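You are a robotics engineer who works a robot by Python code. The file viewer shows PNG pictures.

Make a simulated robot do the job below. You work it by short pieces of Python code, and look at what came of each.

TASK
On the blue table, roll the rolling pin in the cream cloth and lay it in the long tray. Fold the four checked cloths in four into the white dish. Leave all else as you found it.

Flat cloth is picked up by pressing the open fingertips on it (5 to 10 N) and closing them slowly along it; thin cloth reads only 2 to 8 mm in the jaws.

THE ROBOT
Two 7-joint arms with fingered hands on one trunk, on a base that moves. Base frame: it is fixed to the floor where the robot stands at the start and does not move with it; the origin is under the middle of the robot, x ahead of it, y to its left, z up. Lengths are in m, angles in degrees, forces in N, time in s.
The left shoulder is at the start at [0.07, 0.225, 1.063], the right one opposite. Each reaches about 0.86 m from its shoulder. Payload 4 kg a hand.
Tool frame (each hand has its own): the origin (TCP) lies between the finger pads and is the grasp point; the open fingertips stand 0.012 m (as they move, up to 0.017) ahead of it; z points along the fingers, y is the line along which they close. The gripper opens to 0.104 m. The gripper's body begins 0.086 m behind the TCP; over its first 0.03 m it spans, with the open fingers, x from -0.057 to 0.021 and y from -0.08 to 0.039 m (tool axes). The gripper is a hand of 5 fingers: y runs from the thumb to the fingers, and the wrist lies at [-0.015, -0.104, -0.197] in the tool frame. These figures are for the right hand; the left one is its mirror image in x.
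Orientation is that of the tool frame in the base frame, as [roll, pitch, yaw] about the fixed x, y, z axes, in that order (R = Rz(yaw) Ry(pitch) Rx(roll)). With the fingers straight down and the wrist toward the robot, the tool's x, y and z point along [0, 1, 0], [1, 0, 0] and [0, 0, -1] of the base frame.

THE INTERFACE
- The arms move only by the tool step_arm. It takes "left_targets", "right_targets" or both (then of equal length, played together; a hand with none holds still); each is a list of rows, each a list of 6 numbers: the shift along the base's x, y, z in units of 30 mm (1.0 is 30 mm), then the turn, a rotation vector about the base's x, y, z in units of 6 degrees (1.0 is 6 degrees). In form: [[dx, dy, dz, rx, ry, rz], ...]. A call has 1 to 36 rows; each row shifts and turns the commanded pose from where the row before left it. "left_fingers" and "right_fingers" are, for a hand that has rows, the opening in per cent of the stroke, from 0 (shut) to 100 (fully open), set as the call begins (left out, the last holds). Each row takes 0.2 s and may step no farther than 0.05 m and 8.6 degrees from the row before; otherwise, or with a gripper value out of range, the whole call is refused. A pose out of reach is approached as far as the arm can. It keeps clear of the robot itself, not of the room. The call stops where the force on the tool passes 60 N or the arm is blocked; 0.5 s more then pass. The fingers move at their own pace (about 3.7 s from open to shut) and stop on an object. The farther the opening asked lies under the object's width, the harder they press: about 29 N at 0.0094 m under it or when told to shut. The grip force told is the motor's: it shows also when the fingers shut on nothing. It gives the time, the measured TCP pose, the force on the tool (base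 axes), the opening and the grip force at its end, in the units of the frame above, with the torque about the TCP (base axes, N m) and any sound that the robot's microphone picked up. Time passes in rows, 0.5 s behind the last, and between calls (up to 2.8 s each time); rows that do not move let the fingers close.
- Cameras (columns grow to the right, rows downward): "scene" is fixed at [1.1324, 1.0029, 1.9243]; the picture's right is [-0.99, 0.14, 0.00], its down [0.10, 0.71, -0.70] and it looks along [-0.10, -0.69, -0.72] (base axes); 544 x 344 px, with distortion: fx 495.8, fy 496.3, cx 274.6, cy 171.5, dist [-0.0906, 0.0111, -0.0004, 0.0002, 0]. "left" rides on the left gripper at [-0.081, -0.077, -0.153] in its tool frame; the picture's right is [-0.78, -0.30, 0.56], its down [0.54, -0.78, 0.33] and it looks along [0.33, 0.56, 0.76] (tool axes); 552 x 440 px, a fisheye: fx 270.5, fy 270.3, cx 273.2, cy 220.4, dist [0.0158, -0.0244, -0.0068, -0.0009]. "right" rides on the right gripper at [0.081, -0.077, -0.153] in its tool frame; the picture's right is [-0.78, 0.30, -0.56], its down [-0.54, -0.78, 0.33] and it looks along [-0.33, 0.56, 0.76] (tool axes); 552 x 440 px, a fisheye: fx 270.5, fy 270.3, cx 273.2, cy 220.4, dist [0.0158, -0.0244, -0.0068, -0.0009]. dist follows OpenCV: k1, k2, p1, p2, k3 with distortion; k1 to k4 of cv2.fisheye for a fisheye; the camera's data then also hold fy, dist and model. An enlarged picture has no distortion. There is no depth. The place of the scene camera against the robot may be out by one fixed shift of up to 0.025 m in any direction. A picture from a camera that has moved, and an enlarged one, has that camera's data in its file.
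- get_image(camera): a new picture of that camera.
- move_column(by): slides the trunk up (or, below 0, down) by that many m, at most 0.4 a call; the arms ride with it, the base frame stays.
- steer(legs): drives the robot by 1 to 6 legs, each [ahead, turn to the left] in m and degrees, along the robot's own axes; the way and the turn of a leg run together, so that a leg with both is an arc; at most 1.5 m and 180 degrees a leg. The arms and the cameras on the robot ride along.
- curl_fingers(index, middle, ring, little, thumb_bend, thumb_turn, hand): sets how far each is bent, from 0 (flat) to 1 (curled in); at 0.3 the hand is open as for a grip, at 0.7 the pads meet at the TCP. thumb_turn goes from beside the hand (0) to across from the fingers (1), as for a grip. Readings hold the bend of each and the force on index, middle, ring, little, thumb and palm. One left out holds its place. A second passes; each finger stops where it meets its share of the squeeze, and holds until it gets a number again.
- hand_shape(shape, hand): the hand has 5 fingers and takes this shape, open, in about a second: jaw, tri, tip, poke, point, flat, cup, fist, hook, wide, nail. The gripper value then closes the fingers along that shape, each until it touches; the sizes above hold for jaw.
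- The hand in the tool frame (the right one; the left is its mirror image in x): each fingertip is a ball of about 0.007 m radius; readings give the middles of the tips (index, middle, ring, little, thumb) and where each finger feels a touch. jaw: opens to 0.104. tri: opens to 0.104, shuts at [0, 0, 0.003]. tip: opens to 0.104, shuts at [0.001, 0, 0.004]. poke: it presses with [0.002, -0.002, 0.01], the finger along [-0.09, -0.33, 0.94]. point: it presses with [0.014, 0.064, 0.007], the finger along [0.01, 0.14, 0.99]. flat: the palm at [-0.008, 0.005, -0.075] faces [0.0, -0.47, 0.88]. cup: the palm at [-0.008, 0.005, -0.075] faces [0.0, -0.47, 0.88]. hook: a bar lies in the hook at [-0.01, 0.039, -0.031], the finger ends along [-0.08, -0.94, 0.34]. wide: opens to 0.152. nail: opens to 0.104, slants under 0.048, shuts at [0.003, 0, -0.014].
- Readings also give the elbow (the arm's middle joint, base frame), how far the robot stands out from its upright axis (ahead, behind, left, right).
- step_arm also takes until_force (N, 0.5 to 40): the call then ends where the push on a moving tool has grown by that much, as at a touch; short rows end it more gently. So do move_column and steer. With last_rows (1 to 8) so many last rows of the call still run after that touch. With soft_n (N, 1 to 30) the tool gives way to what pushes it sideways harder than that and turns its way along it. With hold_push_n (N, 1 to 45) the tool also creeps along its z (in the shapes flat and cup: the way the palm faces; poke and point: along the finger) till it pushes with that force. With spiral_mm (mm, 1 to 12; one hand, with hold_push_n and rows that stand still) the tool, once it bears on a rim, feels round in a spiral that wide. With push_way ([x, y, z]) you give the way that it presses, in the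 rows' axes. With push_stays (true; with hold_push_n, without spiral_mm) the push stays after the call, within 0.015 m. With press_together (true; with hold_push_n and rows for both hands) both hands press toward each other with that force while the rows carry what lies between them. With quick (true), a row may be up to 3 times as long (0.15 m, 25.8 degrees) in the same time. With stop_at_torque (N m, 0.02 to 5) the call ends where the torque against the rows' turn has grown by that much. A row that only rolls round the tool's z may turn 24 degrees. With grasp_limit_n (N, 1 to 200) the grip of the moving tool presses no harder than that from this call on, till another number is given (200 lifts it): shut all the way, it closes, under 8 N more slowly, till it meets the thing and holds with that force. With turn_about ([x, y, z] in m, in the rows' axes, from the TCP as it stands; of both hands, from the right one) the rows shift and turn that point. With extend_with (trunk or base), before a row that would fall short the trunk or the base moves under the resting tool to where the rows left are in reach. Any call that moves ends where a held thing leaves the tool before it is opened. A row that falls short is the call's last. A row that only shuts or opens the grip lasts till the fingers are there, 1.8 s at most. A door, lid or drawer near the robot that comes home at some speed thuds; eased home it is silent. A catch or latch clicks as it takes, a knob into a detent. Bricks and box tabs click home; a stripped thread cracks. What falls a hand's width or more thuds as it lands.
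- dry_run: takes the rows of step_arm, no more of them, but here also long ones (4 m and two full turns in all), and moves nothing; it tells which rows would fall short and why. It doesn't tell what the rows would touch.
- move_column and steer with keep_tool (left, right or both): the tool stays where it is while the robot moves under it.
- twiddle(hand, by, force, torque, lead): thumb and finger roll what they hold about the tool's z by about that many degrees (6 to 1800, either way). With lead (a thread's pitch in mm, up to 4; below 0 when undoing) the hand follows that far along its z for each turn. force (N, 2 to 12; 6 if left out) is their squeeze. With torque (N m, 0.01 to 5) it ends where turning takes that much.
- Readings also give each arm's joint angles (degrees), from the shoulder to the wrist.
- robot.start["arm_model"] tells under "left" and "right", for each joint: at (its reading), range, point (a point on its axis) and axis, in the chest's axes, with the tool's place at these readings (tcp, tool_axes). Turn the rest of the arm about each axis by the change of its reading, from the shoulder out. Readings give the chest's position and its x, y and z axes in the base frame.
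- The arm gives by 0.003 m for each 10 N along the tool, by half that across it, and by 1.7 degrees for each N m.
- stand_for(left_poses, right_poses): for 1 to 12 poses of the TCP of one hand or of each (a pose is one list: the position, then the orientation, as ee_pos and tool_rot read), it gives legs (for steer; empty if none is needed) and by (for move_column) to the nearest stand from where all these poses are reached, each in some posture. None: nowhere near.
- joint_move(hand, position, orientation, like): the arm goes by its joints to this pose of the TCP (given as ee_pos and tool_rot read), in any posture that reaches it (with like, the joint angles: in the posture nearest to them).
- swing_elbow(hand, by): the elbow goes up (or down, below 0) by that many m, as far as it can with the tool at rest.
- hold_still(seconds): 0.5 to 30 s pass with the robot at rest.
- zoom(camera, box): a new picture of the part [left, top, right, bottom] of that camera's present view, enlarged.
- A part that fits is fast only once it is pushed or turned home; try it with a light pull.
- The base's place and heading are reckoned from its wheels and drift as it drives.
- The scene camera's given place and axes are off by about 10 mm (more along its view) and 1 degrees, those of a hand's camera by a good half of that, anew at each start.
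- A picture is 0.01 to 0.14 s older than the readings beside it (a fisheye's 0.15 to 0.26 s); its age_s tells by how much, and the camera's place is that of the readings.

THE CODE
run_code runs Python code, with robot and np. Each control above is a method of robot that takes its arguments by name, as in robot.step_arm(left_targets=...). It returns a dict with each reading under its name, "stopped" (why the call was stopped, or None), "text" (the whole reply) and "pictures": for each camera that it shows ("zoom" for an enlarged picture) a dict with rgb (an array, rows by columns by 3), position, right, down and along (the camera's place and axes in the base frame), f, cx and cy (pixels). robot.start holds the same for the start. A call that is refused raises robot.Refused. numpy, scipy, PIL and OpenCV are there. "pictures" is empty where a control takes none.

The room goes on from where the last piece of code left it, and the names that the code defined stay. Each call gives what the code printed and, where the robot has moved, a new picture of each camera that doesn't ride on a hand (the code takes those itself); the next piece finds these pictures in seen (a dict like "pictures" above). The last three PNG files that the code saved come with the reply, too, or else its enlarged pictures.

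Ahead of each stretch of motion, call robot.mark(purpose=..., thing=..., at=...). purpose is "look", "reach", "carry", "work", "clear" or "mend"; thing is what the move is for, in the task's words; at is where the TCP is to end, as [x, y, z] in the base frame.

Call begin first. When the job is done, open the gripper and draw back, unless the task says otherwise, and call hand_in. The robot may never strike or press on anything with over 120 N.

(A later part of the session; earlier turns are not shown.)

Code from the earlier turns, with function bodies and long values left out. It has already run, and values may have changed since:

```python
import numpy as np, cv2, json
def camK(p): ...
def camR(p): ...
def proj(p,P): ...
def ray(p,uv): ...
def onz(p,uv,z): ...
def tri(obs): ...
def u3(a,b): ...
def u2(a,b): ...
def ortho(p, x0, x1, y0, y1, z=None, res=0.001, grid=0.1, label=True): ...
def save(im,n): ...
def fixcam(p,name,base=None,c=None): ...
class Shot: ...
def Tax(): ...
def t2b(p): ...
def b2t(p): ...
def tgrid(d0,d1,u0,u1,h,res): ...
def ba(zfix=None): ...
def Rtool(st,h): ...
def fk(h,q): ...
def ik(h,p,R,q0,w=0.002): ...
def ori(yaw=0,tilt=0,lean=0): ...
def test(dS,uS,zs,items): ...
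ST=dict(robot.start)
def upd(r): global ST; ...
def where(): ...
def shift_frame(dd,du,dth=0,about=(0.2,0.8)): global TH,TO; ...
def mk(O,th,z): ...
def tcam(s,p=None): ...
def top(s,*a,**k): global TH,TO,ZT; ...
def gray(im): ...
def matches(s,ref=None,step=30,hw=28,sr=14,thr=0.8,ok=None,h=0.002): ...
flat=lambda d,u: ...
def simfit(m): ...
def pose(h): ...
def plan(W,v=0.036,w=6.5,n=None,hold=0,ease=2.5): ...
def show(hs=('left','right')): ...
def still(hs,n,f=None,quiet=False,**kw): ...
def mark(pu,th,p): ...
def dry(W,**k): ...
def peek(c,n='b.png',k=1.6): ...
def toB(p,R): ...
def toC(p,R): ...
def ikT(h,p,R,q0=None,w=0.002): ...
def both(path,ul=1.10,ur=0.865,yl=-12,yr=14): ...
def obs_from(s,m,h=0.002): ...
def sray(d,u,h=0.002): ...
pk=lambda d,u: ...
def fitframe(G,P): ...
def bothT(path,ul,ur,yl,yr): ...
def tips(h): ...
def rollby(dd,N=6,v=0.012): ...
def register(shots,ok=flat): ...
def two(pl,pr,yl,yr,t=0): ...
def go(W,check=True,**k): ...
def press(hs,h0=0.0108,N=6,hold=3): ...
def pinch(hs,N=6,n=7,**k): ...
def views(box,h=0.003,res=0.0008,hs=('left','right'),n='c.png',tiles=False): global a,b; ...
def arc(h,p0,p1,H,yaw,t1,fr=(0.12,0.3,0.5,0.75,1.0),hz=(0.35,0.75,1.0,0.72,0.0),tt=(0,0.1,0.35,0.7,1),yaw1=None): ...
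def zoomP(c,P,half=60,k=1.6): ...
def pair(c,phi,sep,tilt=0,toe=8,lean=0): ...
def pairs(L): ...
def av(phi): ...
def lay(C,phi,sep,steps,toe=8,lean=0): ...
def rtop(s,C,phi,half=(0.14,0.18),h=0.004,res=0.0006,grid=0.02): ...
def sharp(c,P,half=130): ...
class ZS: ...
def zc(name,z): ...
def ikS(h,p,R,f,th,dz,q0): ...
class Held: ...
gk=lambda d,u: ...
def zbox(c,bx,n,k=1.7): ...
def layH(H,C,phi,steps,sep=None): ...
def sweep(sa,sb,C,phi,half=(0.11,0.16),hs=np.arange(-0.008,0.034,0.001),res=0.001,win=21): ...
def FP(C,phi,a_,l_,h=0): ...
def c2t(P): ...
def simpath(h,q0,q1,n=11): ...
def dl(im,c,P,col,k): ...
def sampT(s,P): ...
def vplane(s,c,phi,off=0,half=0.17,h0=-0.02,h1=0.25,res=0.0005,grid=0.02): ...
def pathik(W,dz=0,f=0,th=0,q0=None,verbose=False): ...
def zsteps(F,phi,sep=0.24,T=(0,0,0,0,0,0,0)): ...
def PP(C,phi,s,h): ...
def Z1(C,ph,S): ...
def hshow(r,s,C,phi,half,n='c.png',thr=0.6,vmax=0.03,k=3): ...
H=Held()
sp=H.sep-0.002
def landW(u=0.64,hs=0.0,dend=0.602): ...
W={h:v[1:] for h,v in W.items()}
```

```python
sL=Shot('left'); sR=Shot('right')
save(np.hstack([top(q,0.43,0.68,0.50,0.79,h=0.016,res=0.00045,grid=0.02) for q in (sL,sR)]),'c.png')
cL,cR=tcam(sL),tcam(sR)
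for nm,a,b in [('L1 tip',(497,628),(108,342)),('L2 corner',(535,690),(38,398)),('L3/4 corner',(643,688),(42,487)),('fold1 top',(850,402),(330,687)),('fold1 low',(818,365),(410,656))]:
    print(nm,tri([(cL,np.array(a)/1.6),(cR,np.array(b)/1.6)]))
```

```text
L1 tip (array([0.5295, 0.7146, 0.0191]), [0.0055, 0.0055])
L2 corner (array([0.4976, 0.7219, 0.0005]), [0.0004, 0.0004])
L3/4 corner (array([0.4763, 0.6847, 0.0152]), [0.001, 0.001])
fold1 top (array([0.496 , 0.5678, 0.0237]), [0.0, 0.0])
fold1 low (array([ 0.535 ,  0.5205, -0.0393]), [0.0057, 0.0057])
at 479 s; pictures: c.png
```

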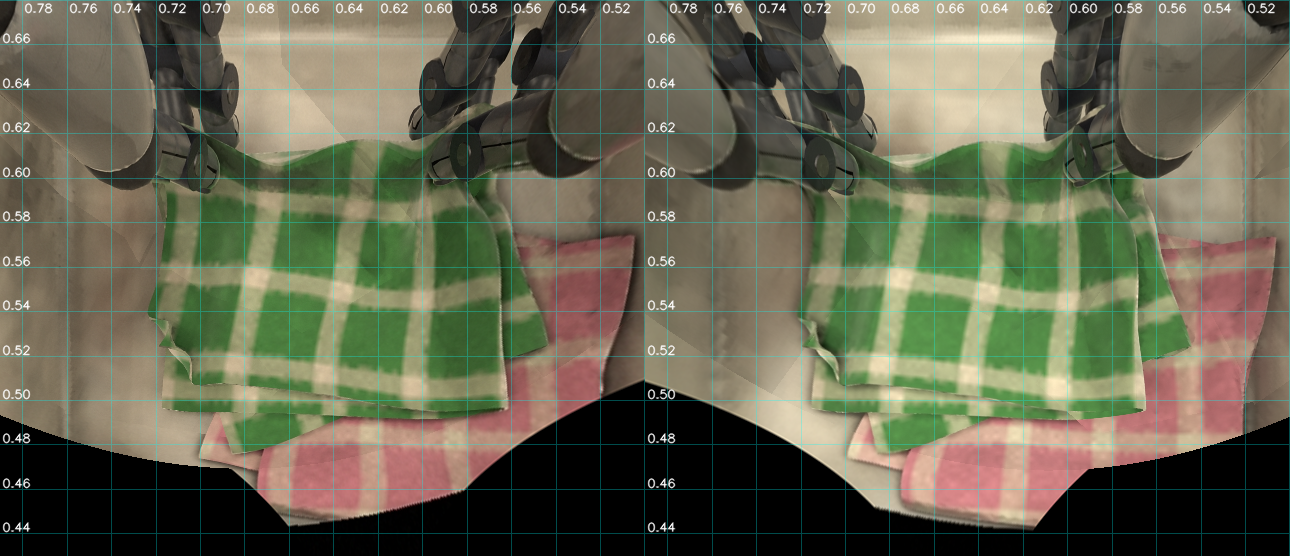

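```python
mark('clear','green checked cloth',(0.58,0.645,0.14))
go(H.at([((0.604,0.645,0.028),0,11,sp)]),v=0.008,n=1,quiet=True)
still(['left','right'],7,f={'left':36,'right':36},quiet=True)
go(H.at([((0.605,0.645,0.06),0,11,sp+0.006),((0.59,0.645,0.11),0,10,sp+0.03),((0.55,0.645,0.15),0,8,sp+0.07)]),v=0.022)
sL=Shot('left'); sR=Shot('right')
save(np.hstack([top(q,0.43,0.68,0.50,0.79,h=0.016,res=0.00045,grid=0.02) for q in (sL,sR)]),'c.png')
peek('right','b.png')
zS,_=zoomP('scene',(0.55,0.64,0.03),half=45)
```

```text
["left joints allow a turn about the tool's z of: [0.0, 0.0]", "right joints allow a turn about the tool's z of: [30.0, -20.0]"]
["left joints allow a turn about the tool's z of: [0.0, 0.0]", "right joints allow a turn about the tool's z of: [30.0, -20.0]"]
["left joints allow a turn about the tool's z of: [40.0, -90.0]", "right joints allow a turn about the tool's z of: [70.0, -70.0]"]
left p [0.5506 0.7298 0.1498] yaw/tilt/lean [-14.1   9.7  -6.7] w 0.0369 gf 0.2 F [ 1.3 -1.2  0.5] ff [0.1, 0.0, 0.1, 0.0, 0.1, 0.0] q [ 82  27 -72  58  77 -51   8]
right p [0.5507 0.5606 0.1502] yaw/tilt/lean [16.1  9.4  7.3] w 0.0384 gf 0.1 F [ 0.9  0.3 -0.1] ff [0.0, 0.1, 0.0, 0.0, 0.0, 0.0] q [ 71  12 -54  68  36 -69  39]
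t 484.4 chest z 1.123
at 484 s; pictures: scene, c.png, b.png
```

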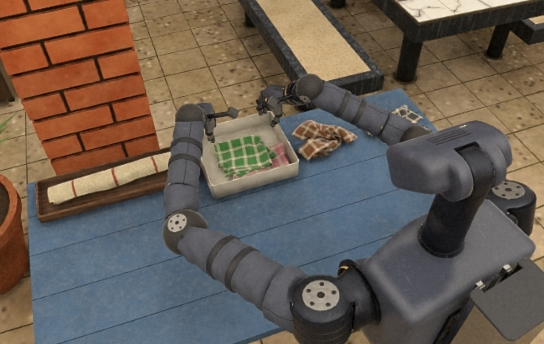

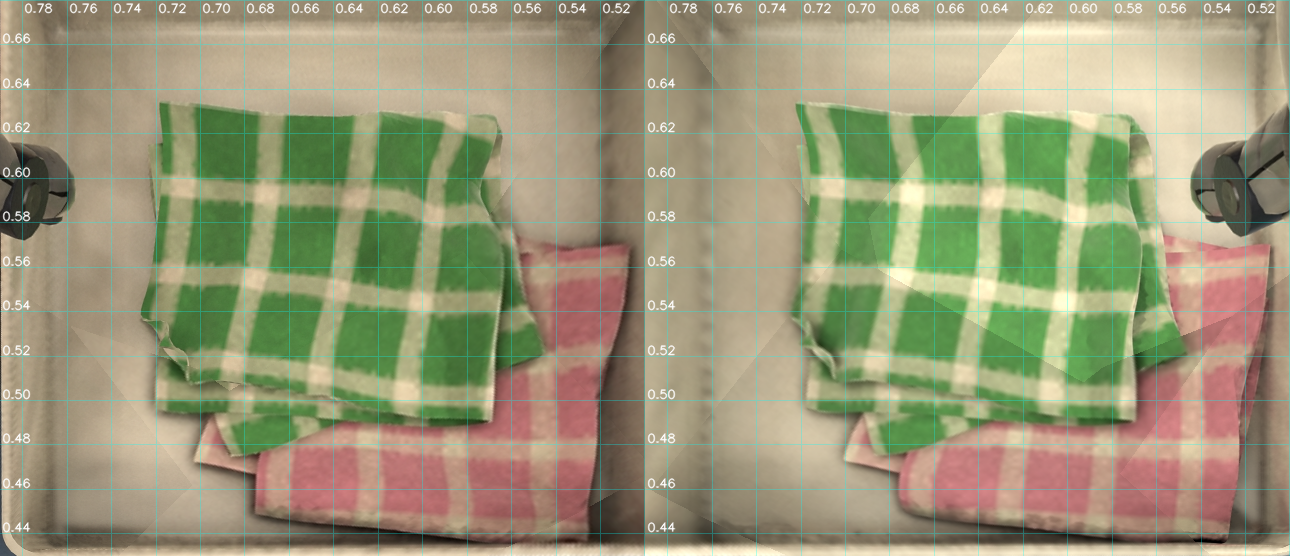

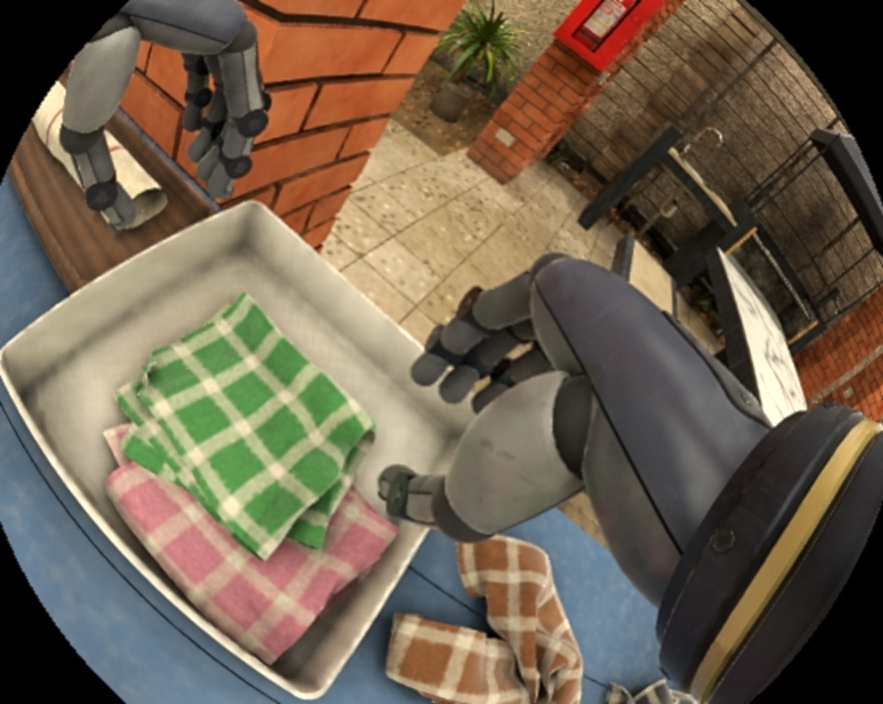

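```python
zS,_=zoomP('scene',(0.56,0.37,0.015),half=42)
zR,_=zoomP('right',(0.55,0.38,0.015),half=90)
zL,_=zoomP('left',(0.55,0.38,0.015),half=50)
```

```text
at 484 s; pictures: 1468_zoom.png, 1470_zoom.png, 1472_zoom.png
```

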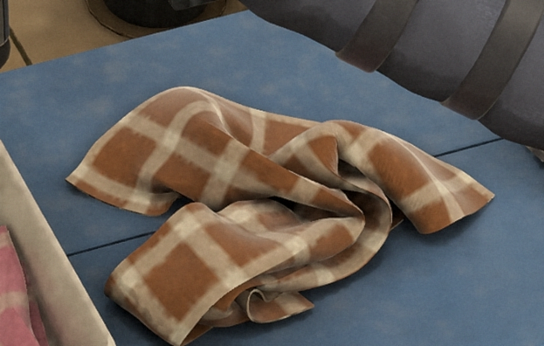

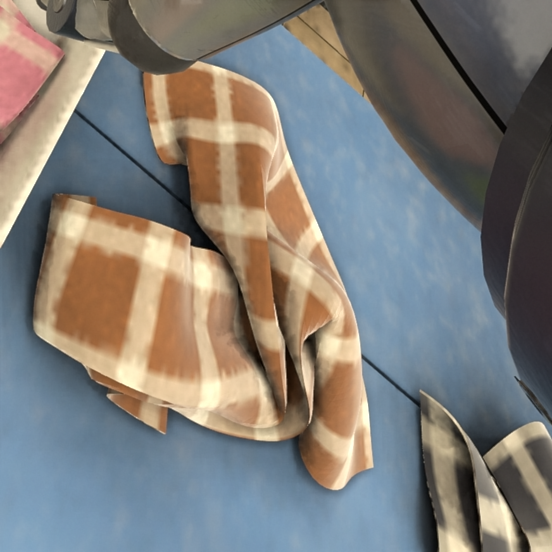

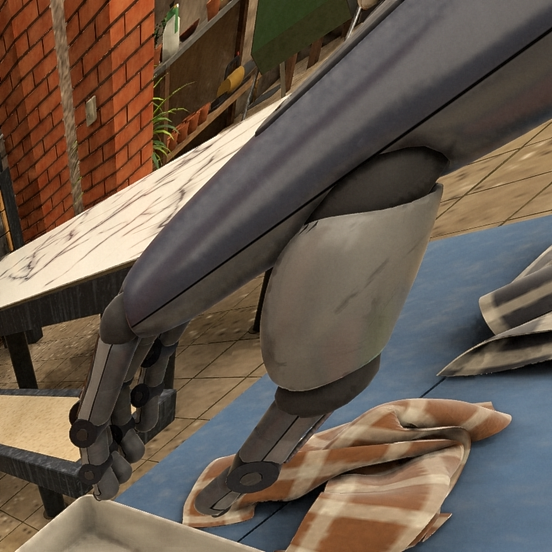

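```python
cR,cS,cL=zc('right',zR),zc('scene',zS),zc('left',zL)
print('P1',tri([(cS,(66,180)),(cL,(183,521))]))
print('P1hem',tri([(cS,(150,215)),(cR,(165,162))]))
print('cross1',tri([(cS,(160,135)),(cR,(226,135))]))
print('P2',tri([(cS,(495,193)),(cR,(372,467))]))
print('loop',tri([(cS,(425,233)),(cR,(337,490))]))
print('cross2',tri([(cS,(440,187)),(cR,(345,445))]))
print('lobe',tri([(cS,(180,345)),(cR,(35,330))]))
print('tip',tri([(cS,(313,307)),(cR,(165,432))]))
sS=sharp('scene',(0.56,0.37,0.015),50); sR=sharp('right',(0.55,0.38,0.015),110)
save(np.hstack([top(q,0.44,0.70,0.23,0.53,h=0.008,res=0.00045,grid=0.02) for q in (sS,sR)]),'c.png')
```

```text
P1 (array([0.6034, 0.4628, 0.0072]), [0.0023, 0.0023])
P1hem (array([0.5644, 0.4318, 0.0067]), [0.0027, 0.0027])
cross1 (array([0.5801, 0.4229, 0.0425]), [0.0007, 0.0007])
P2 (array([0.5211, 0.2635, 0.0004]), [0.0002, 0.0002])
loop (array([0.4958, 0.3141, 0.0216]), [0.0066, 0.0066])
cross2 (array([0.5165, 0.2992, 0.0191]), [0.0015, 0.0015])
lobe (array([0.4775, 0.4547, 0.0031]), [0.0004, 0.0004])
tip (array([0.4791, 0.383 , 0.0027]), [0.0007, 0.0007])
at 484 s; pictures: c.png
```

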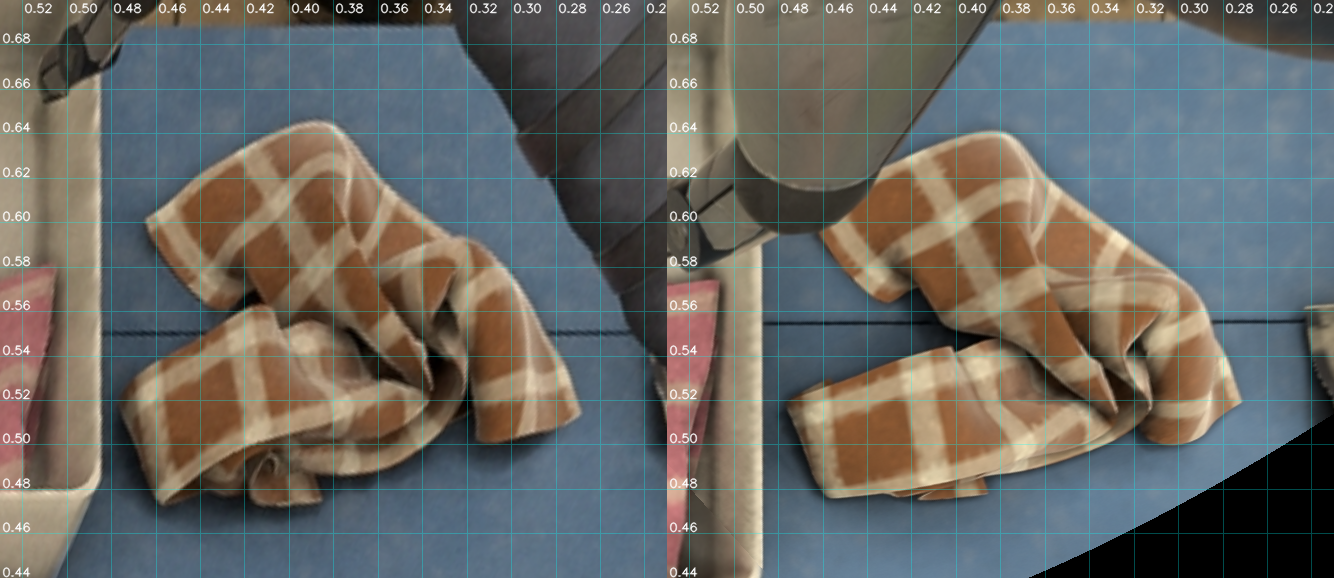

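```python
PL=(0.597,0.439,0.012); PR=(0.527,0.289,0.012)
q0={'left':np.array([75,10,-65,40,50,-45,15.]),'right':np.array([65,10,-60,60,30,-50,40.])}
for th in (-15,-20,-25,-30):
    for dz in (0,-0.05):
        W={'left':[(PL,ori(-18,2,0))],'right':[(PR,ori(-14,1,0))]}
        print(th,dz,pathik(W,dz=dz,th=th,q0=q0),[ikS(h,np.array(W[h][0][0]),W[h][0][1],0,th,dz,q0[h])[0][3] for h in W])
print(ST['robot x, y, heading'],where())
```

```text
-15 0 {'left': (np.float64(25.0), 0.0), 'right': (np.float64(40.0), 0.0)} [np.float64(31.0), np.float64(62.0)]
-15 -0.05 {'left': (np.float64(27.0), 0.0), 'right': (np.float64(42.0), 0.0)} [np.float64(37.0), np.float64(65.0)]
-20 0 {'left': (np.float64(36.0), 0.0), 'right': (np.float64(31.0), 0.0)} [np.float64(45.0), np.float64(54.0)]
-20 -0.05 {'left': (np.float64(37.0), 0.0), 'right': (np.float64(33.0), 0.0)} [np.float64(49.0), np.float64(57.0)]
-25 0 {'left': (np.float64(45.0), 0.0), 'right': (np.float64(22.0), 0.0)} [np.float64(54.0), np.float64(44.0)]
-25 -0.05 {'left': (np.float64(47.0), 0.0), 'right': (np.float64(24.0), 0.0)} [np.float64(58.0), np.float64(48.0)]
-30 0 {'left': (np.float64(54.0), 0.0), 'right': (np.float64(11.0), 0.0)} [np.float64(62.0), np.float64(30.0)]
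-30 -0.05 {'left': (np.float64(53.0), 0.0), 'right': (np.float64(13.0), 0.0)} [np.float64(65.0), np.float64(35.0)]
[0.7158, 0.6469, -70.8] (np.float64(-0.1793532404924072), np.float64(0.47841820722029743), np.float64(8.696245765583214))
at 484 s; pictures: none, as the robot has not moved
```

```python
mark('reach','brown checked cloth',(0.565,0.41,0.15))
x=upd(robot.steer(legs=[[0,-18]])); print(x['stopped'],where()); show()
sL=Shot('left'); sR=Shot('right'); sS=sharp('scene',(0.56,0.37,0.015),60)
save(np.hstack([top(q,0.40,0.70,0.20,0.54,h=0.002,res=0.0006,grid=0.02) for q in (sL,sR,sS)]),'c.png')
```

```text
None (np.float64(-0.18252290610270028), np.float64(0.4722934035565932), np.float64(-9.303754234416786))
left p [0.5916 0.4909 0.1501] yaw/tilt/lean [-32.1   9.8  -6.9] w 0.0369 gf 0.1 F [ 1.  -0.6  0.4] ff [0.0, 0.1, 0.0, 0.1, 0.0, 0.1] q [ 82  28 -72  59  77 -51   8]
right p [0.5398 0.33   0.1502] yaw/tilt/lean [-1.9  9.5  7.3] w 0.0384 gf 0.0 F [ 0.5  1.  -0.9] ff [0.0, 0.1, 0.0, 0.0, 0.1, 0.1] q [ 71  12 -54  68  36 -69  39]
t 486.2 chest z 1.123
at 486 s; pictures: scene, c.png
```

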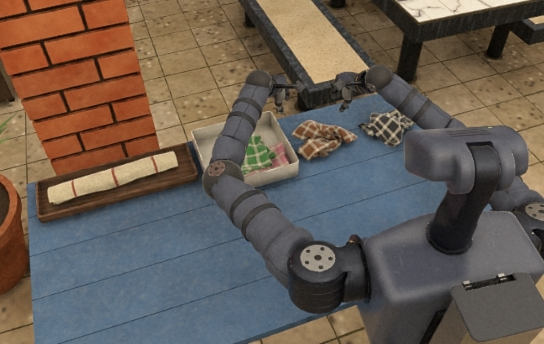

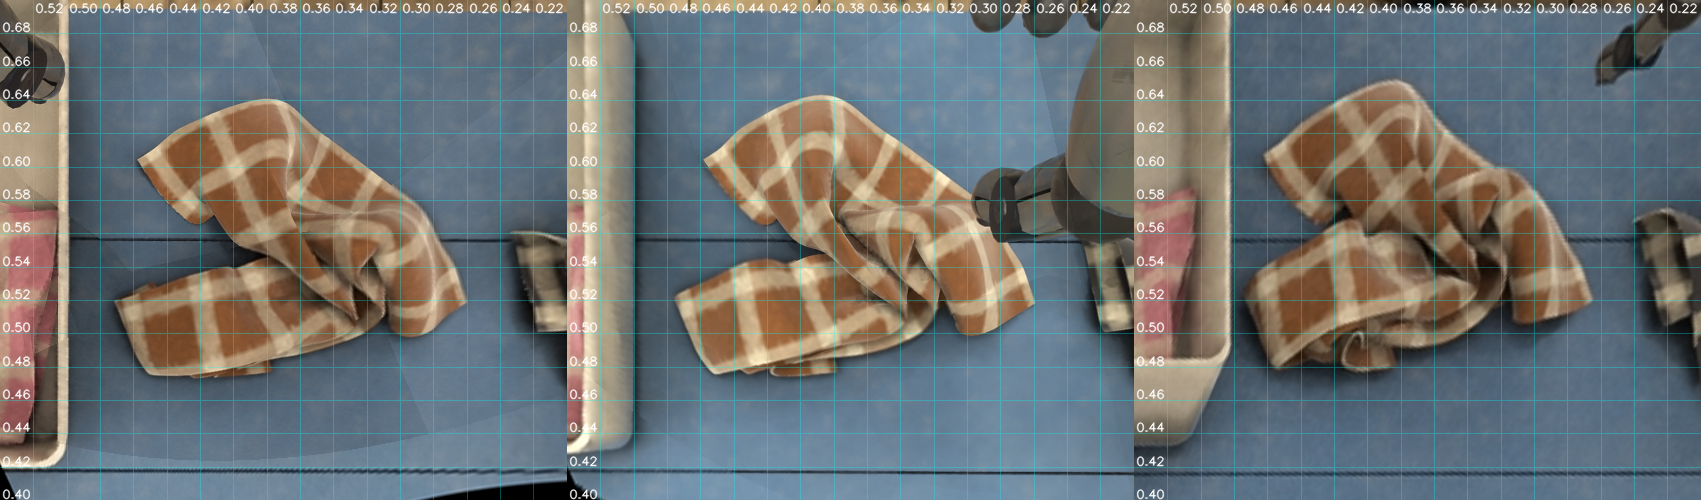

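```python
w0=where(); shift_frame(0.001,0.004); print(np.array(where())-np.array(w0))
zL1,_=zoomP('left',(0.595,0.44,0.015),half=50); zR1,_=zoomP('right',(0.595,0.44,0.015),half=50)
zL2,_=zoomP('left',(0.525,0.29,0.015),half=45); zR2,_=zoomP('right',(0.525,0.29,0.015),half=50)
save(np.vstack([np.hstack([zL1['rgb'],zR1['rgb']]),np.hstack([zL2['rgb'],zR2['rgb']])]),'c.png')
```

```text
[-0.001 -0.004  0.   ]
at 486 s; pictures: c.png
```

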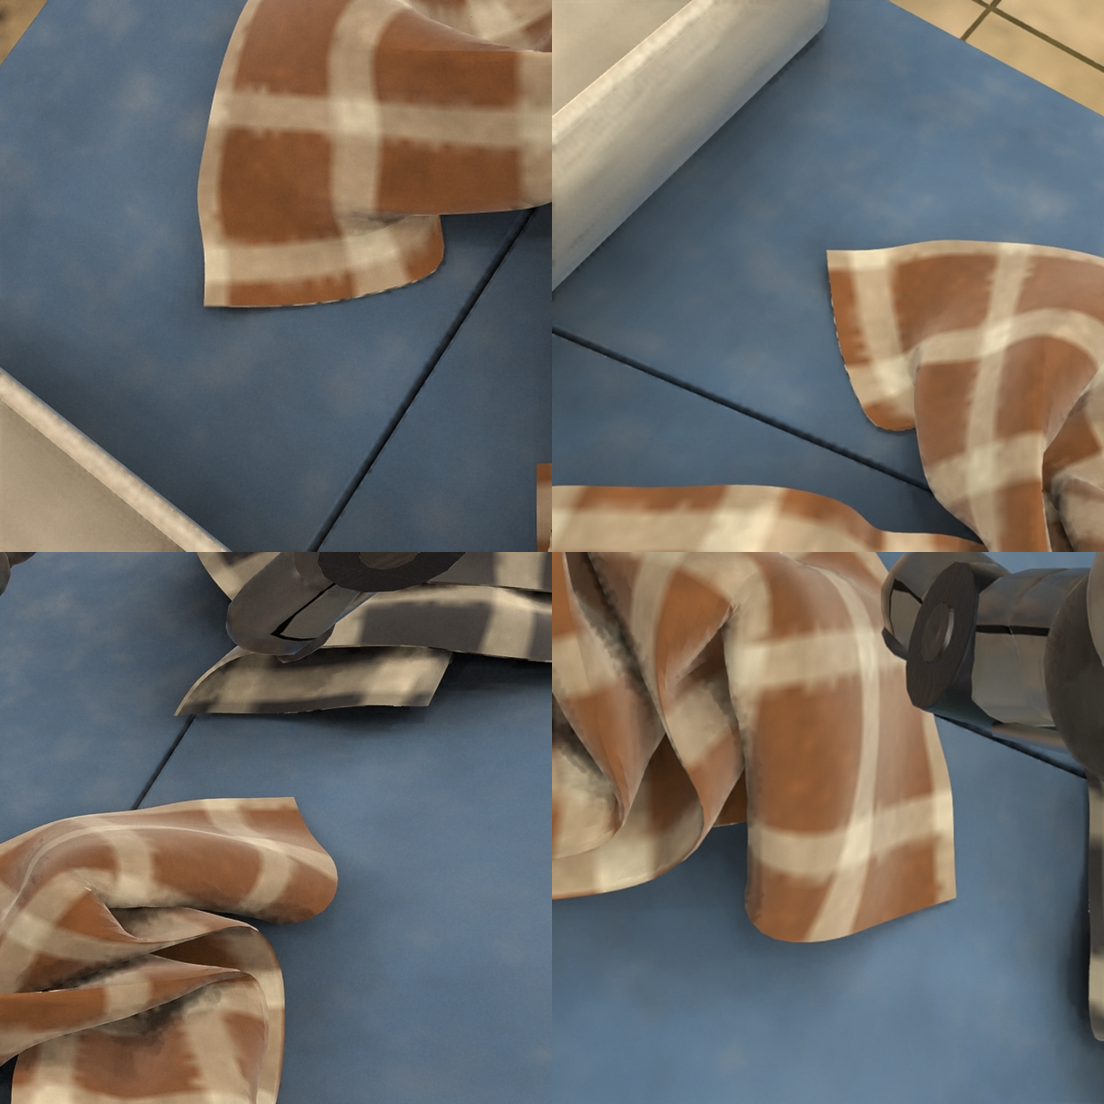

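```python
shift_frame(-0.002,-0.008); print(where())
a1,b1,a2,b2=zc('left',zL1),zc('right',zR1),zc('left',zL2),zc('right',zR2)
print('P1',tri([(a1,(205,305)),(b1,(275,250))]))
print('P1 cross near hem',tri([(a1,(360,250)),(b1,(340,378))]))
print('P1 far hem 2nd',tri([(a1,(210,105)),(b1,(468,243))]))
print('P1 cross',tri([(a1,(355,120)),(b1,(451,335))]))
print('P2',tri([(a2,(295,245)),(b2,(403,346))]))
print('P2 far hem 1st',tri([(a2,(222,247)),(b2,(399,252))]))
print('P2 cross',tri([(a2,(280,296)),(b2,(306,290))]))
print('P2 cross2',tri([(a2,(125,280)),(b2,(312,97))]))
```

```text
(np.float64(-0.18152290610270028), np.float64(0.47629340355659283), np.float64(-9.303754234416786))
P1 (array([0.6045, 0.4618, 0.004 ]), [0.0, 0.0])
P1 cross near hem (array([ 0.584 ,  0.4305, -0.005 ]), [0.001, 0.001])
P1 far hem 2nd (array([0.6268, 0.4203, 0.0145]), [0.0002, 0.0002])
P1 cross (array([0.5916, 0.4106, 0.0242]), [0.0008, 0.0008])
P2 (array([ 0.5196,  0.2624, -0.0005]), [0.0001, 0.0001])
P2 far hem 1st (array([0.5363, 0.2708, 0.0036]), [0.0009, 0.0009])
P2 cross (array([0.5153, 0.2975, 0.0217]), [0.0022, 0.0022])
P2 cross2 (array([0.5483, 0.3125, 0.0345]), [0.0018, 0.0018])
at 486 s; pictures: none, as the robot has not moved
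```

```python
PL=np.array([0.603,0.439]); PR=np.array([0.527,0.2815])
mark('reach','brown checked cloth',(0.565,0.36,0.012))
W={'left':[((0.60,0.452,0.09),ori(-20,4,-2)),((*PL,0.05),ori(-14,1,0)),((*PL,0.016),ori(-14,1,0))],
   'right':[((0.532,0.295,0.09),ori(-2,4,2)),((*PR,0.05),ori(-2,1,0)),((*PR,0.016),ori(-2,1,0))]}
go(W,f={'left':44,'right':39},v=0.018)
zL,_=zoomP('left',(*PL,0.01),half=70); zR,_=zoomP('right',(*PR,0.01),half=70)
zL2,_=zoomP('left',(*PR,0.01),half=50); zR2,_=zoomP('right',(*PL,0.01),half=50)
save(np.vstack([np.hstack([zL['rgb'],zR2['rgb']]),np.hstack([zL2['rgb'],zR['rgb']])]),'c.png')
```

```text
["left joints allow a turn about the tool's z of: [20.0, -30.0]", "right joints allow a turn about the tool's z of: [60.0, -60.0]"]
left p [0.6027 0.4391 0.0156] yaw/tilt/lean [-13.9   1.    0. ] w 0.0443 gf 0.0 F [-0.5 -0.2  1.4] ff [0.0, 0.1, 0.1, 0.0, 0.1, 0.0] q [ 77   6 -81  35  57 -50  32]
right p [0.5274 0.2823 0.0158] yaw/tilt/lean [-2.1  1.2 -0. ] w 0.0403 gf 0.1 F [-1.2 -1.4 -1.5] ff [0.0, 0.1, 0.1, 0.1, 0.0, 0.0] q [ 63  12 -57  59  34 -64  33]
t 488.9 chest z 1.123
at 489 s; pictures: scene, c.png
```

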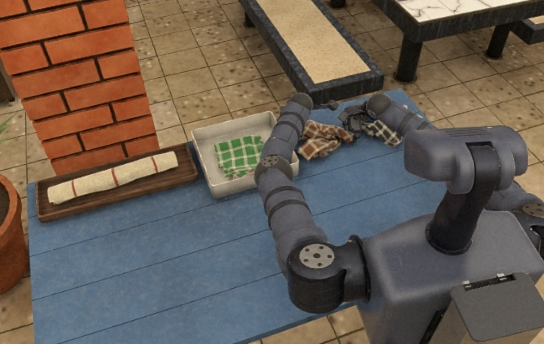

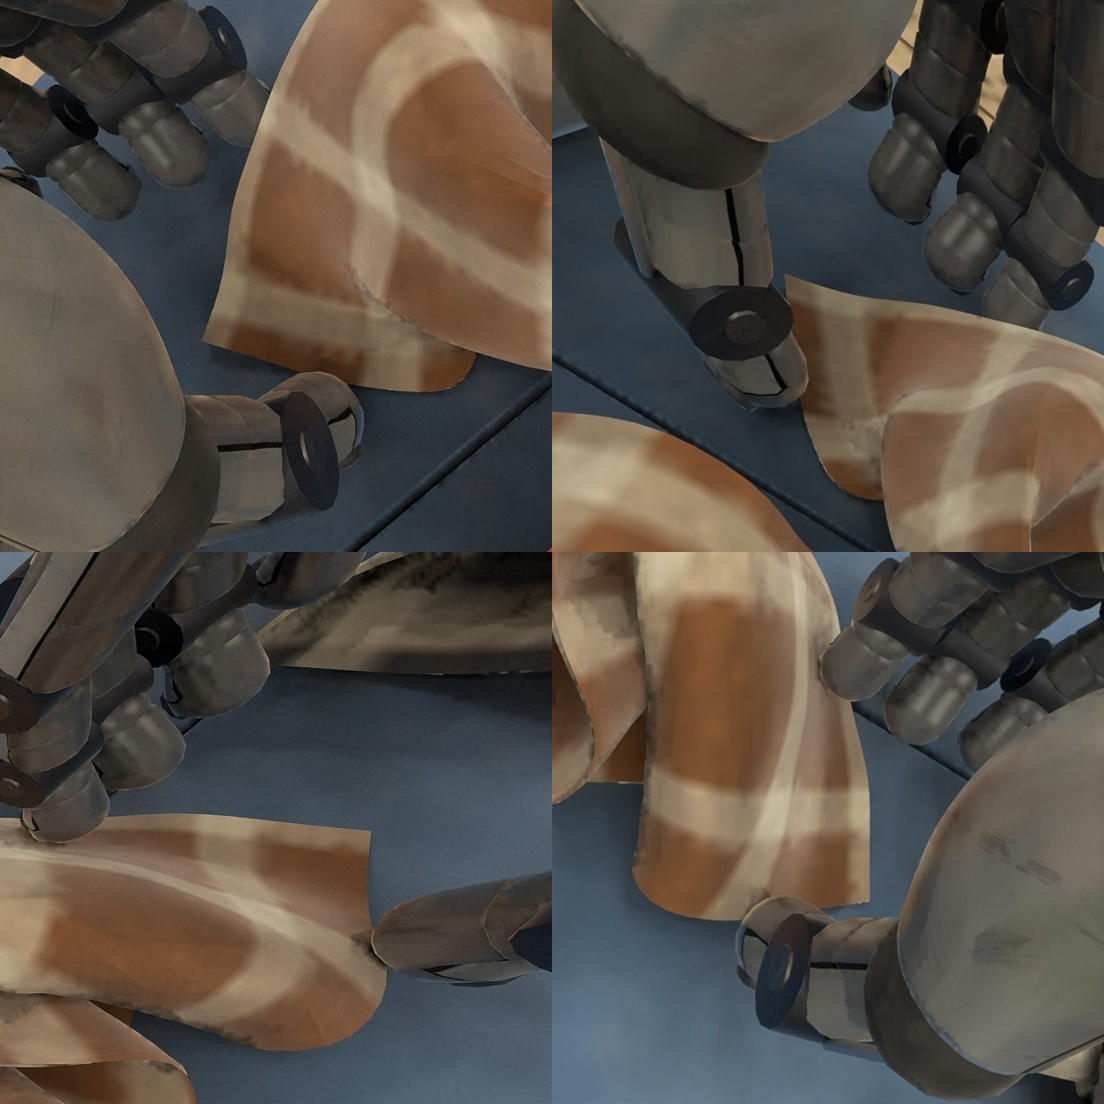

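```python
press(['left','right'],h0=0.0102,N=6)
pinch(['left','right'],N=6,n=10)
L0,R0=pose('left'),pose('right')
mark('carry','brown checked cloth',(0.54,0.36,0.08))
go({'left':[(L0[0]+[-0.002,-0.002,0.03],L0[1]),(L0[0]+[-0.015,-0.002,0.075],ori(-16,2,0))],'right':[(R0[0]+[0,0,0.03],R0[1]),(R0[0]+[-0.012,-0.008,0.075],ori(-6,2,0))]},v=0.016)
zL,_=zoomP('left',(0.55,0.36,0.04),half=150); zR,_=zoomP('right',(0.55,0.36,0.04),half=150)
zS,_=zoomP('scene',(0.55,0.36,0.04),half=50)
```

```text
["left joints allow a turn about the tool's z of: [20.0, -30.0]", "right joints allow a turn about the tool's z of: [60.0, -50.0]"]
left p [0.6023 0.4394 0.0118] yaw/tilt/lean [-13.9   1.   -0.1] w 0.0443 gf 0.0 F [0.7 0.1 7.3] ff [0.1, 0.1, 0.0, 0.0, 6.2, 0.0] q [ 76   6 -80  34  57 -49  32]
right p [0.5265 0.2829 0.0107] yaw/tilt/lean [-2.   1.1  0.1] w 0.0393 gf 0.1 F [ 0.5 -1.4  6.3] ff [0.0, 0.0, 0.1, 0.0, 7.3, 0.0] q [ 63  12 -57  58  34 -63  32]
t 490.2 chest z 1.1231
["left joints allow a turn about the tool's z of: [20.0, -30.0]", "right joints allow a turn about the tool's z of: [60.0, -50.0]"]
left p [0.6024 0.4391 0.0117] yaw/tilt/lean [-13.9   1.2  -0.1] w 0.0 gf 28.8 F [ 0.3 -0.5  5.4] ff [0.1, 0.0, 0.1, 0.0, 1.9, 0.0] q [ 76   6 -80  34  56 -49  32]
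right p [0.526  0.2832 0.0106] yaw/tilt/lean [-2.   1.4  0.2] w 0.0 gf 29.0 F [-0.8 -0.7  5.5] ff [0.0, 0.0, 0.1, 0.0, 2.9, 0.1] q [ 63  12 -57  59  34 -63  33]
t 494.8 chest z 1.123
left [[-0.0069, 0.0037, 0.0038], [0.0089, 0.0016, 0.0037], [0.0287, -0.0007, 0.0], [-0.0005, -0.0095, 0.0028]]
right [[0.0071, 0.0026, 0.0042], [-0.0111, 0.0001, 0.0038], [-0.0282, -0.0006, -0.0003], [0.0004, -0.0088, 0.003]]
["left joints allow a turn about the tool's z of: [40.0, -50.0]", "right joints allow a turn about the tool's z of: [70.0, -70.0]"]
left p [0.5888 0.4372 0.0825] yaw/tilt/lean [-15.8   1.7  -0. ] w 0.0 gf 28.7 F [ 1.  -0.9 -1.6] ff [0.0, 0.0, 0.0, 0.1, 0.0, 0.0] q [ 81  12 -78  49  56 -58  35]
right p [0.5157 0.274  0.0818] yaw/tilt/lean [-6.   1.5 -0.5] w 0.0 gf 28.8 F [-0.6  0.2 -1.6] ff [0.0, 0.0, 0.1, 0.1, 0.1, 0.0] q [ 66  15 -54  68  34 -75  37]
t 496.9 chest z 1.123
at 497 s; pictures: scene, 1549_zoom.png, 1551_zoom.png, 1553_zoom.png
```

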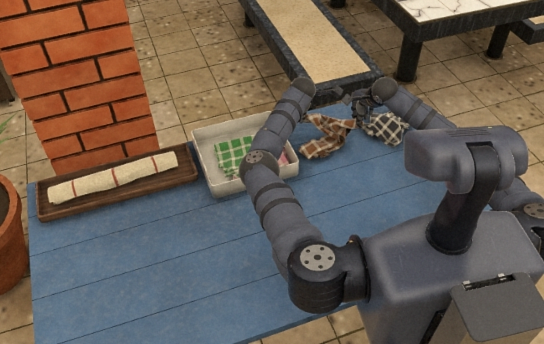

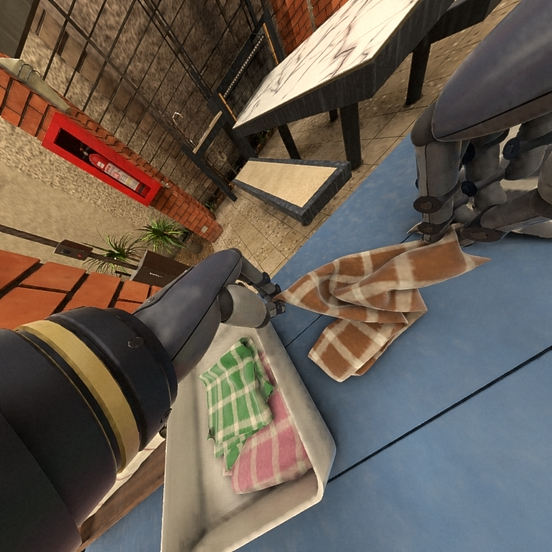

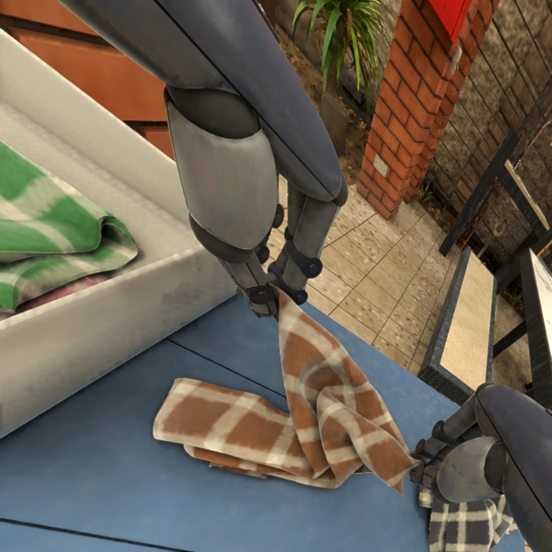

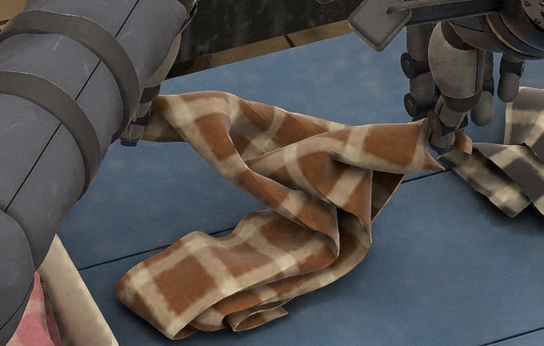

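```python
mark('work','brown checked cloth',(0.42,0.40,0.34))
x=upd(robot.move_column(by=0.27)); print(x['stopped'])
go(pairs([((0.49,0.38,0.355),-22,0.195,2,4),((0.42,0.40,0.35),-20,0.205,0,6)]),v=0.025)
peek('left','a.png'); peek('right','b.png')
zS,_=zoomP('scene',(0.42,0.40,0.2),half=75)
```

```text
None
["left joints allow a turn about the tool's z of: [120.0, -140.0]", "right joints allow a turn about the tool's z of: [130.0, -170.0]"]
left p [0.4547 0.4957 0.3507] yaw/tilt/lean [-26.2   0.3   0.3] w 0.0 gf 29.0 F [ 1.5 -1.6  0.3] ff [0.0, 0.1, 0.1, 0.0, 0.0, 0.0] q [ 78  38 -80  95  55 -65  45]
right p [0.385  0.3035 0.3515] yaw/tilt/lean [-14.2   0.2   0.5] w 0.0 gf 29.1 F [ 1.7  0.2 -0.3] ff [0.0, 0.0, 0.0, 0.0, 0.0, 0.1] q [ 57  24 -56 102  28 -96  60]
t 503.7 chest z 1.3924
at 504 s; pictures: scene, a.png, b.png
```

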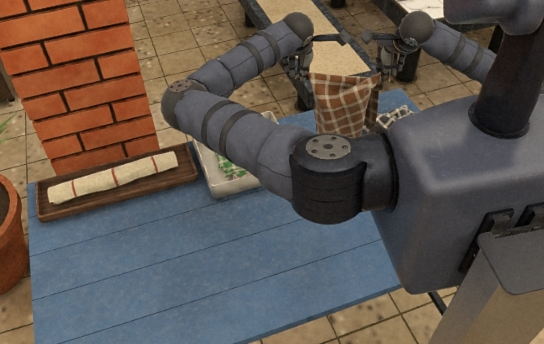

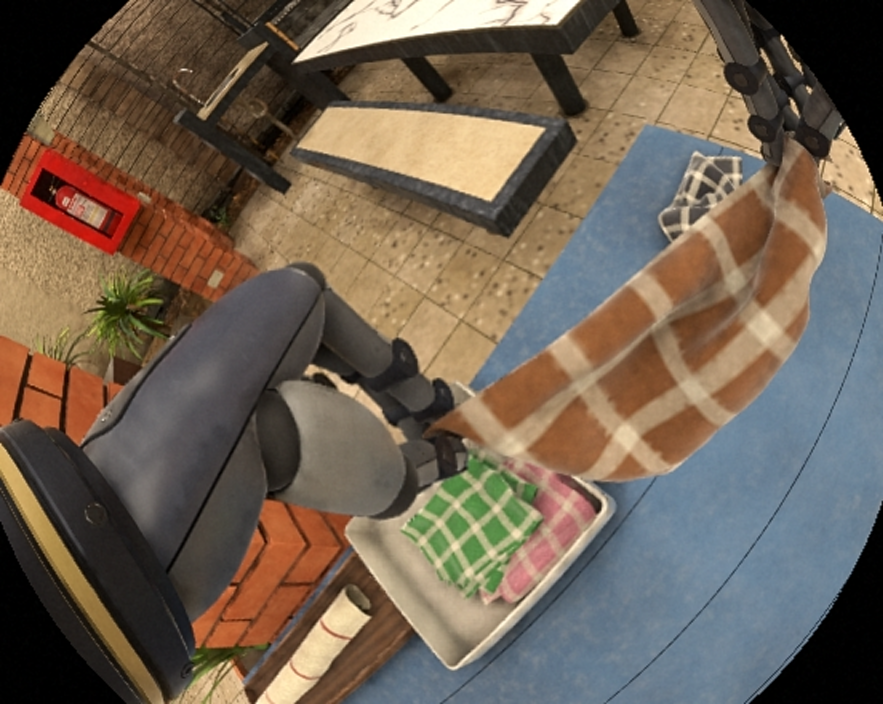

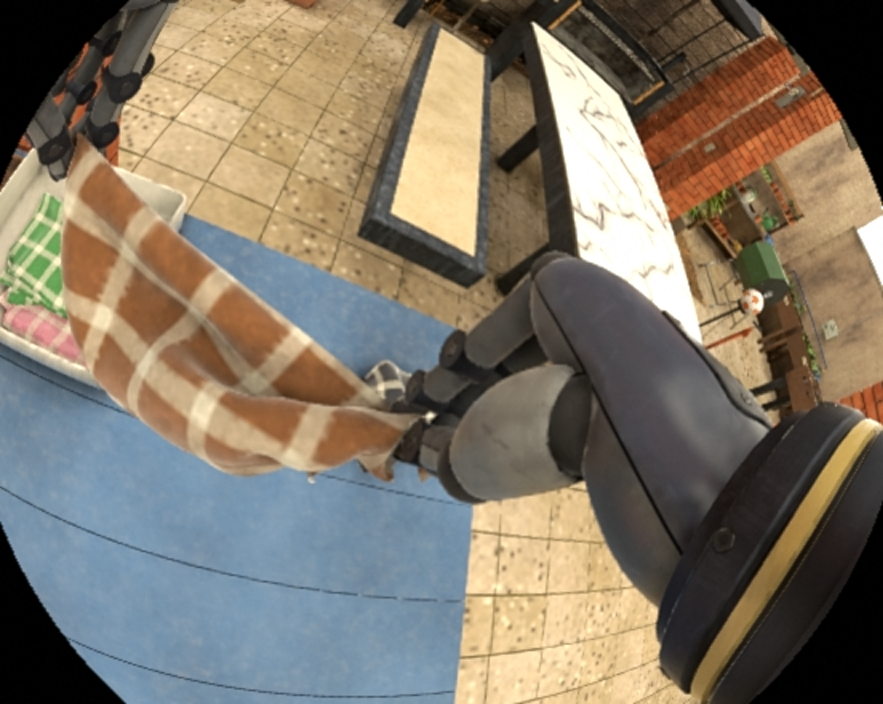

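```python
zS=zbox('scene',[290,50,410,150],'c.png',k=2.2)
zL,_=zoomP('left',(0.39,0.32,0.31),half=70)
```

```text
at 507 s; pictures: c.png
```

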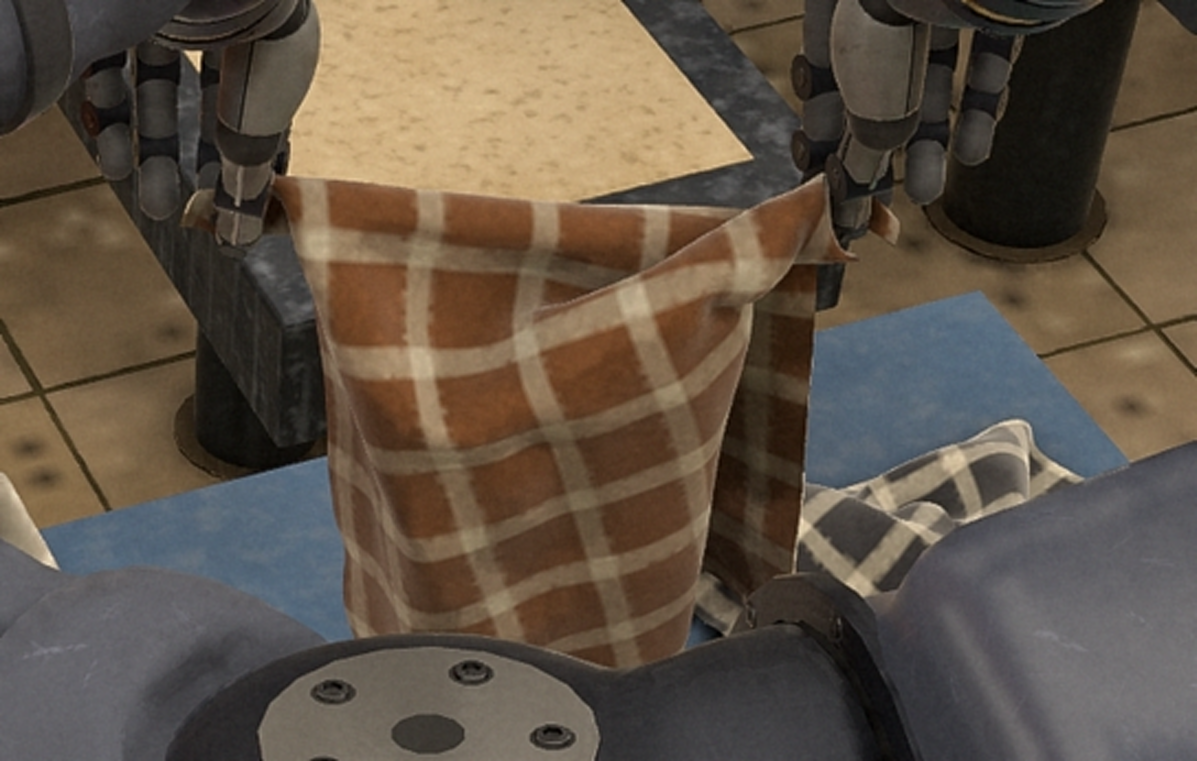

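```python
H=Held(); print(H.c,H.phi,H.sep); sp=0.206
C=(0.425,0.39); ph=-38
S=[(0,0.325,-30,0),(-0.06,0.30,-36,-2),(-0.14,0.255,ph,-3),(-0.22,0.19,ph,-3),(-0.30,0.115,ph,-1),(-0.36,0.055,ph,1),(-0.395,0.022,ph,2)]
W=H.at([(PP(C,ph,s,h),p,t,sp) for s,h,p,t in S])
print(pathik(W,verbose=True)); r=dry(W)
q0={'left':np.array([30,35,-105,100,-10,-80,125.]),'right':np.array([45,20,-70,90,50,-50,0.])}
for th in (0,18):
  for ph2,Cc in [(52,(0.2,0.56)),(52,(0.2,0.62)),(45,(0.21,0.6))]:
    print(th,ph2,Cc,pathik(pairs([((*Cc,0.012),ph2,0.105,2,15,9),((*Cc,0.1),ph2-8,0.105,2,15,9)]),th=th,q0=q0))
```

```text
[0.4198 0.3996 0.3511] -19.933828278557186 0.20446305289709443
left [0.476 0.479 0.325] [ 70.  33. -72.  86.  57. -61.  26.] 0.0 0.0
left [0.438 0.51  0.3  ] [ 65.  39. -70.  93.  60. -61.  20.] 0.0 0.0
left [0.378 0.557 0.255] [ 53.  49. -66. 106.  56. -58.  19.] 0.0 0.0
left [0.315 0.607 0.19 ] [ 32.  57. -57. 113.  47. -51.  18.] 0.0 0.0
left [0.252 0.656 0.115] [ 11.  63. -52. 114.  35. -35.  20.] 0.0 0.0
left [0.205 0.693 0.055] [  4.  66. -59. 108.  13. -19.  37.] 0.0 0.0
left [0.177 0.714 0.022] [ -1.  65. -60. 103. -10. -13.  58.] 0.0 0.0
right [0.374 0.301 0.325] [ 85.  29. -96. 103.  46. -84.  94.] 0.0 0.0
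right [0.317 0.344 0.3  ] [  87.   23. -103.  109.   49.  -89.  113.] 0.0 0.0
right [0.251 0.395 0.255] [  83.   14. -108.  114.   47.  -95.  128.] 0.0 0.0
right [0.188 0.444 0.19 ] [  66.    7. -109.  112.   35. -104.  134.] 0.0 0.0
right [0.125 0.494 0.115] [ -9.  -7. -59. 102. -47. -93.  74.] 0.0 0.0
right [0.078 0.53  0.055] [-12.  -7. -65.  88. -52. -88.  89.] 0.0 0.0
right [0.05  0.552 0.022] [-12.  -9. -69.  78. -54. -86.  98.] 0.0 0.0
{'left': (np.float64(30.0), 0.0), 'right': (np.float64(11.0), 0.0)}
every row is in reach
0 52 (0.2, 0.56) {'left': (np.float64(21.0), 0.0), 'right': (np.float64(28.0), 0.0)}
0 52 (0.2, 0.62) {'left': (np.float64(18.0), 0.0), 'right': (np.float64(19.0), 0.0)}
0 45 (0.21, 0.6) {'left': (np.float64(19.0), 0.0), 'right': (np.float64(24.0), 0.0)}
18 52 (0.2, 0.56) {'left': (np.float64(29.0), 0.0), 'right': (np.float64(44.0), 0.0)}
18 52 (0.2, 0.62) {'left': (np.float64(26.0), 0.0), 'right': (np.float64(39.0), 0.0)}
18 45 (0.21, 0.6) {'left': (np.float64(28.0), 0.0), 'right': (np.float64(43.0), 0.0)}
at 507 s; pictures: scene
```

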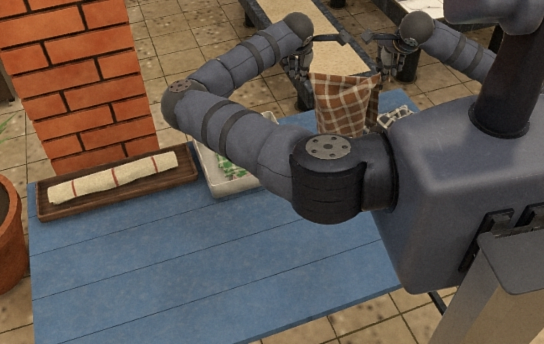

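```python
C=(0.40,0.355); ph=-40
S=[(0,0.33,-32,0),(-0.06,0.30,-38,-2),(-0.14,0.255,ph,-2),(-0.22,0.19,ph,-1),(-0.295,0.115,ph,1),(-0.355,0.055,ph,3),(-0.385,0.025,ph,4)]
W=H.at([(PP(C,ph,s,h),p,t,sp) for s,h,p,t in S])
mark('work','brown checked cloth',PP(C,ph,-0.385,0.025))
go(W,v=0.028)
sL=Shot('left'); sR=Shot('right')
C3=PP(C,ph,-0.24,0)[:2]
save(np.hstack([rtop(q,C3,ph,half=(0.2,0.19),h=0.003,res=0.0006) for q in (sL,sR)]),'c.png')
peek('right','b.png'); peek('left','a.png')
```

```text
["left joints allow a turn about the tool's z of: [270.0, -180.0]", "right joints allow a turn about the tool's z of: [10.0, -140.0]"]
left p [0.1709 0.682  0.0257] yaw/tilt/lean [-46.5   3.9   0.8] w 0.0 gf 29.1 F [ 0.4 -1.5  1.6] ff [0.0, 0.0, 0.0, 0.0, 0.0, 0.0] q [  5  64 -68 105 -20 -16  67]
right p [0.0382 0.5239 0.025 ] yaw/tilt/lean [-34.1   4.1  -0.4] w 0.0 gf 29.0 F [ 0.2 -0.7 -0.5] ff [0.0, 0.0, 0.0, 0.0, 0.0, 0.1] q [  18   -4 -107   82  -13 -108  127]
t 511.9 chest z 1.3933
at 512 s; pictures: scene, c.png, b.png, a.png
```

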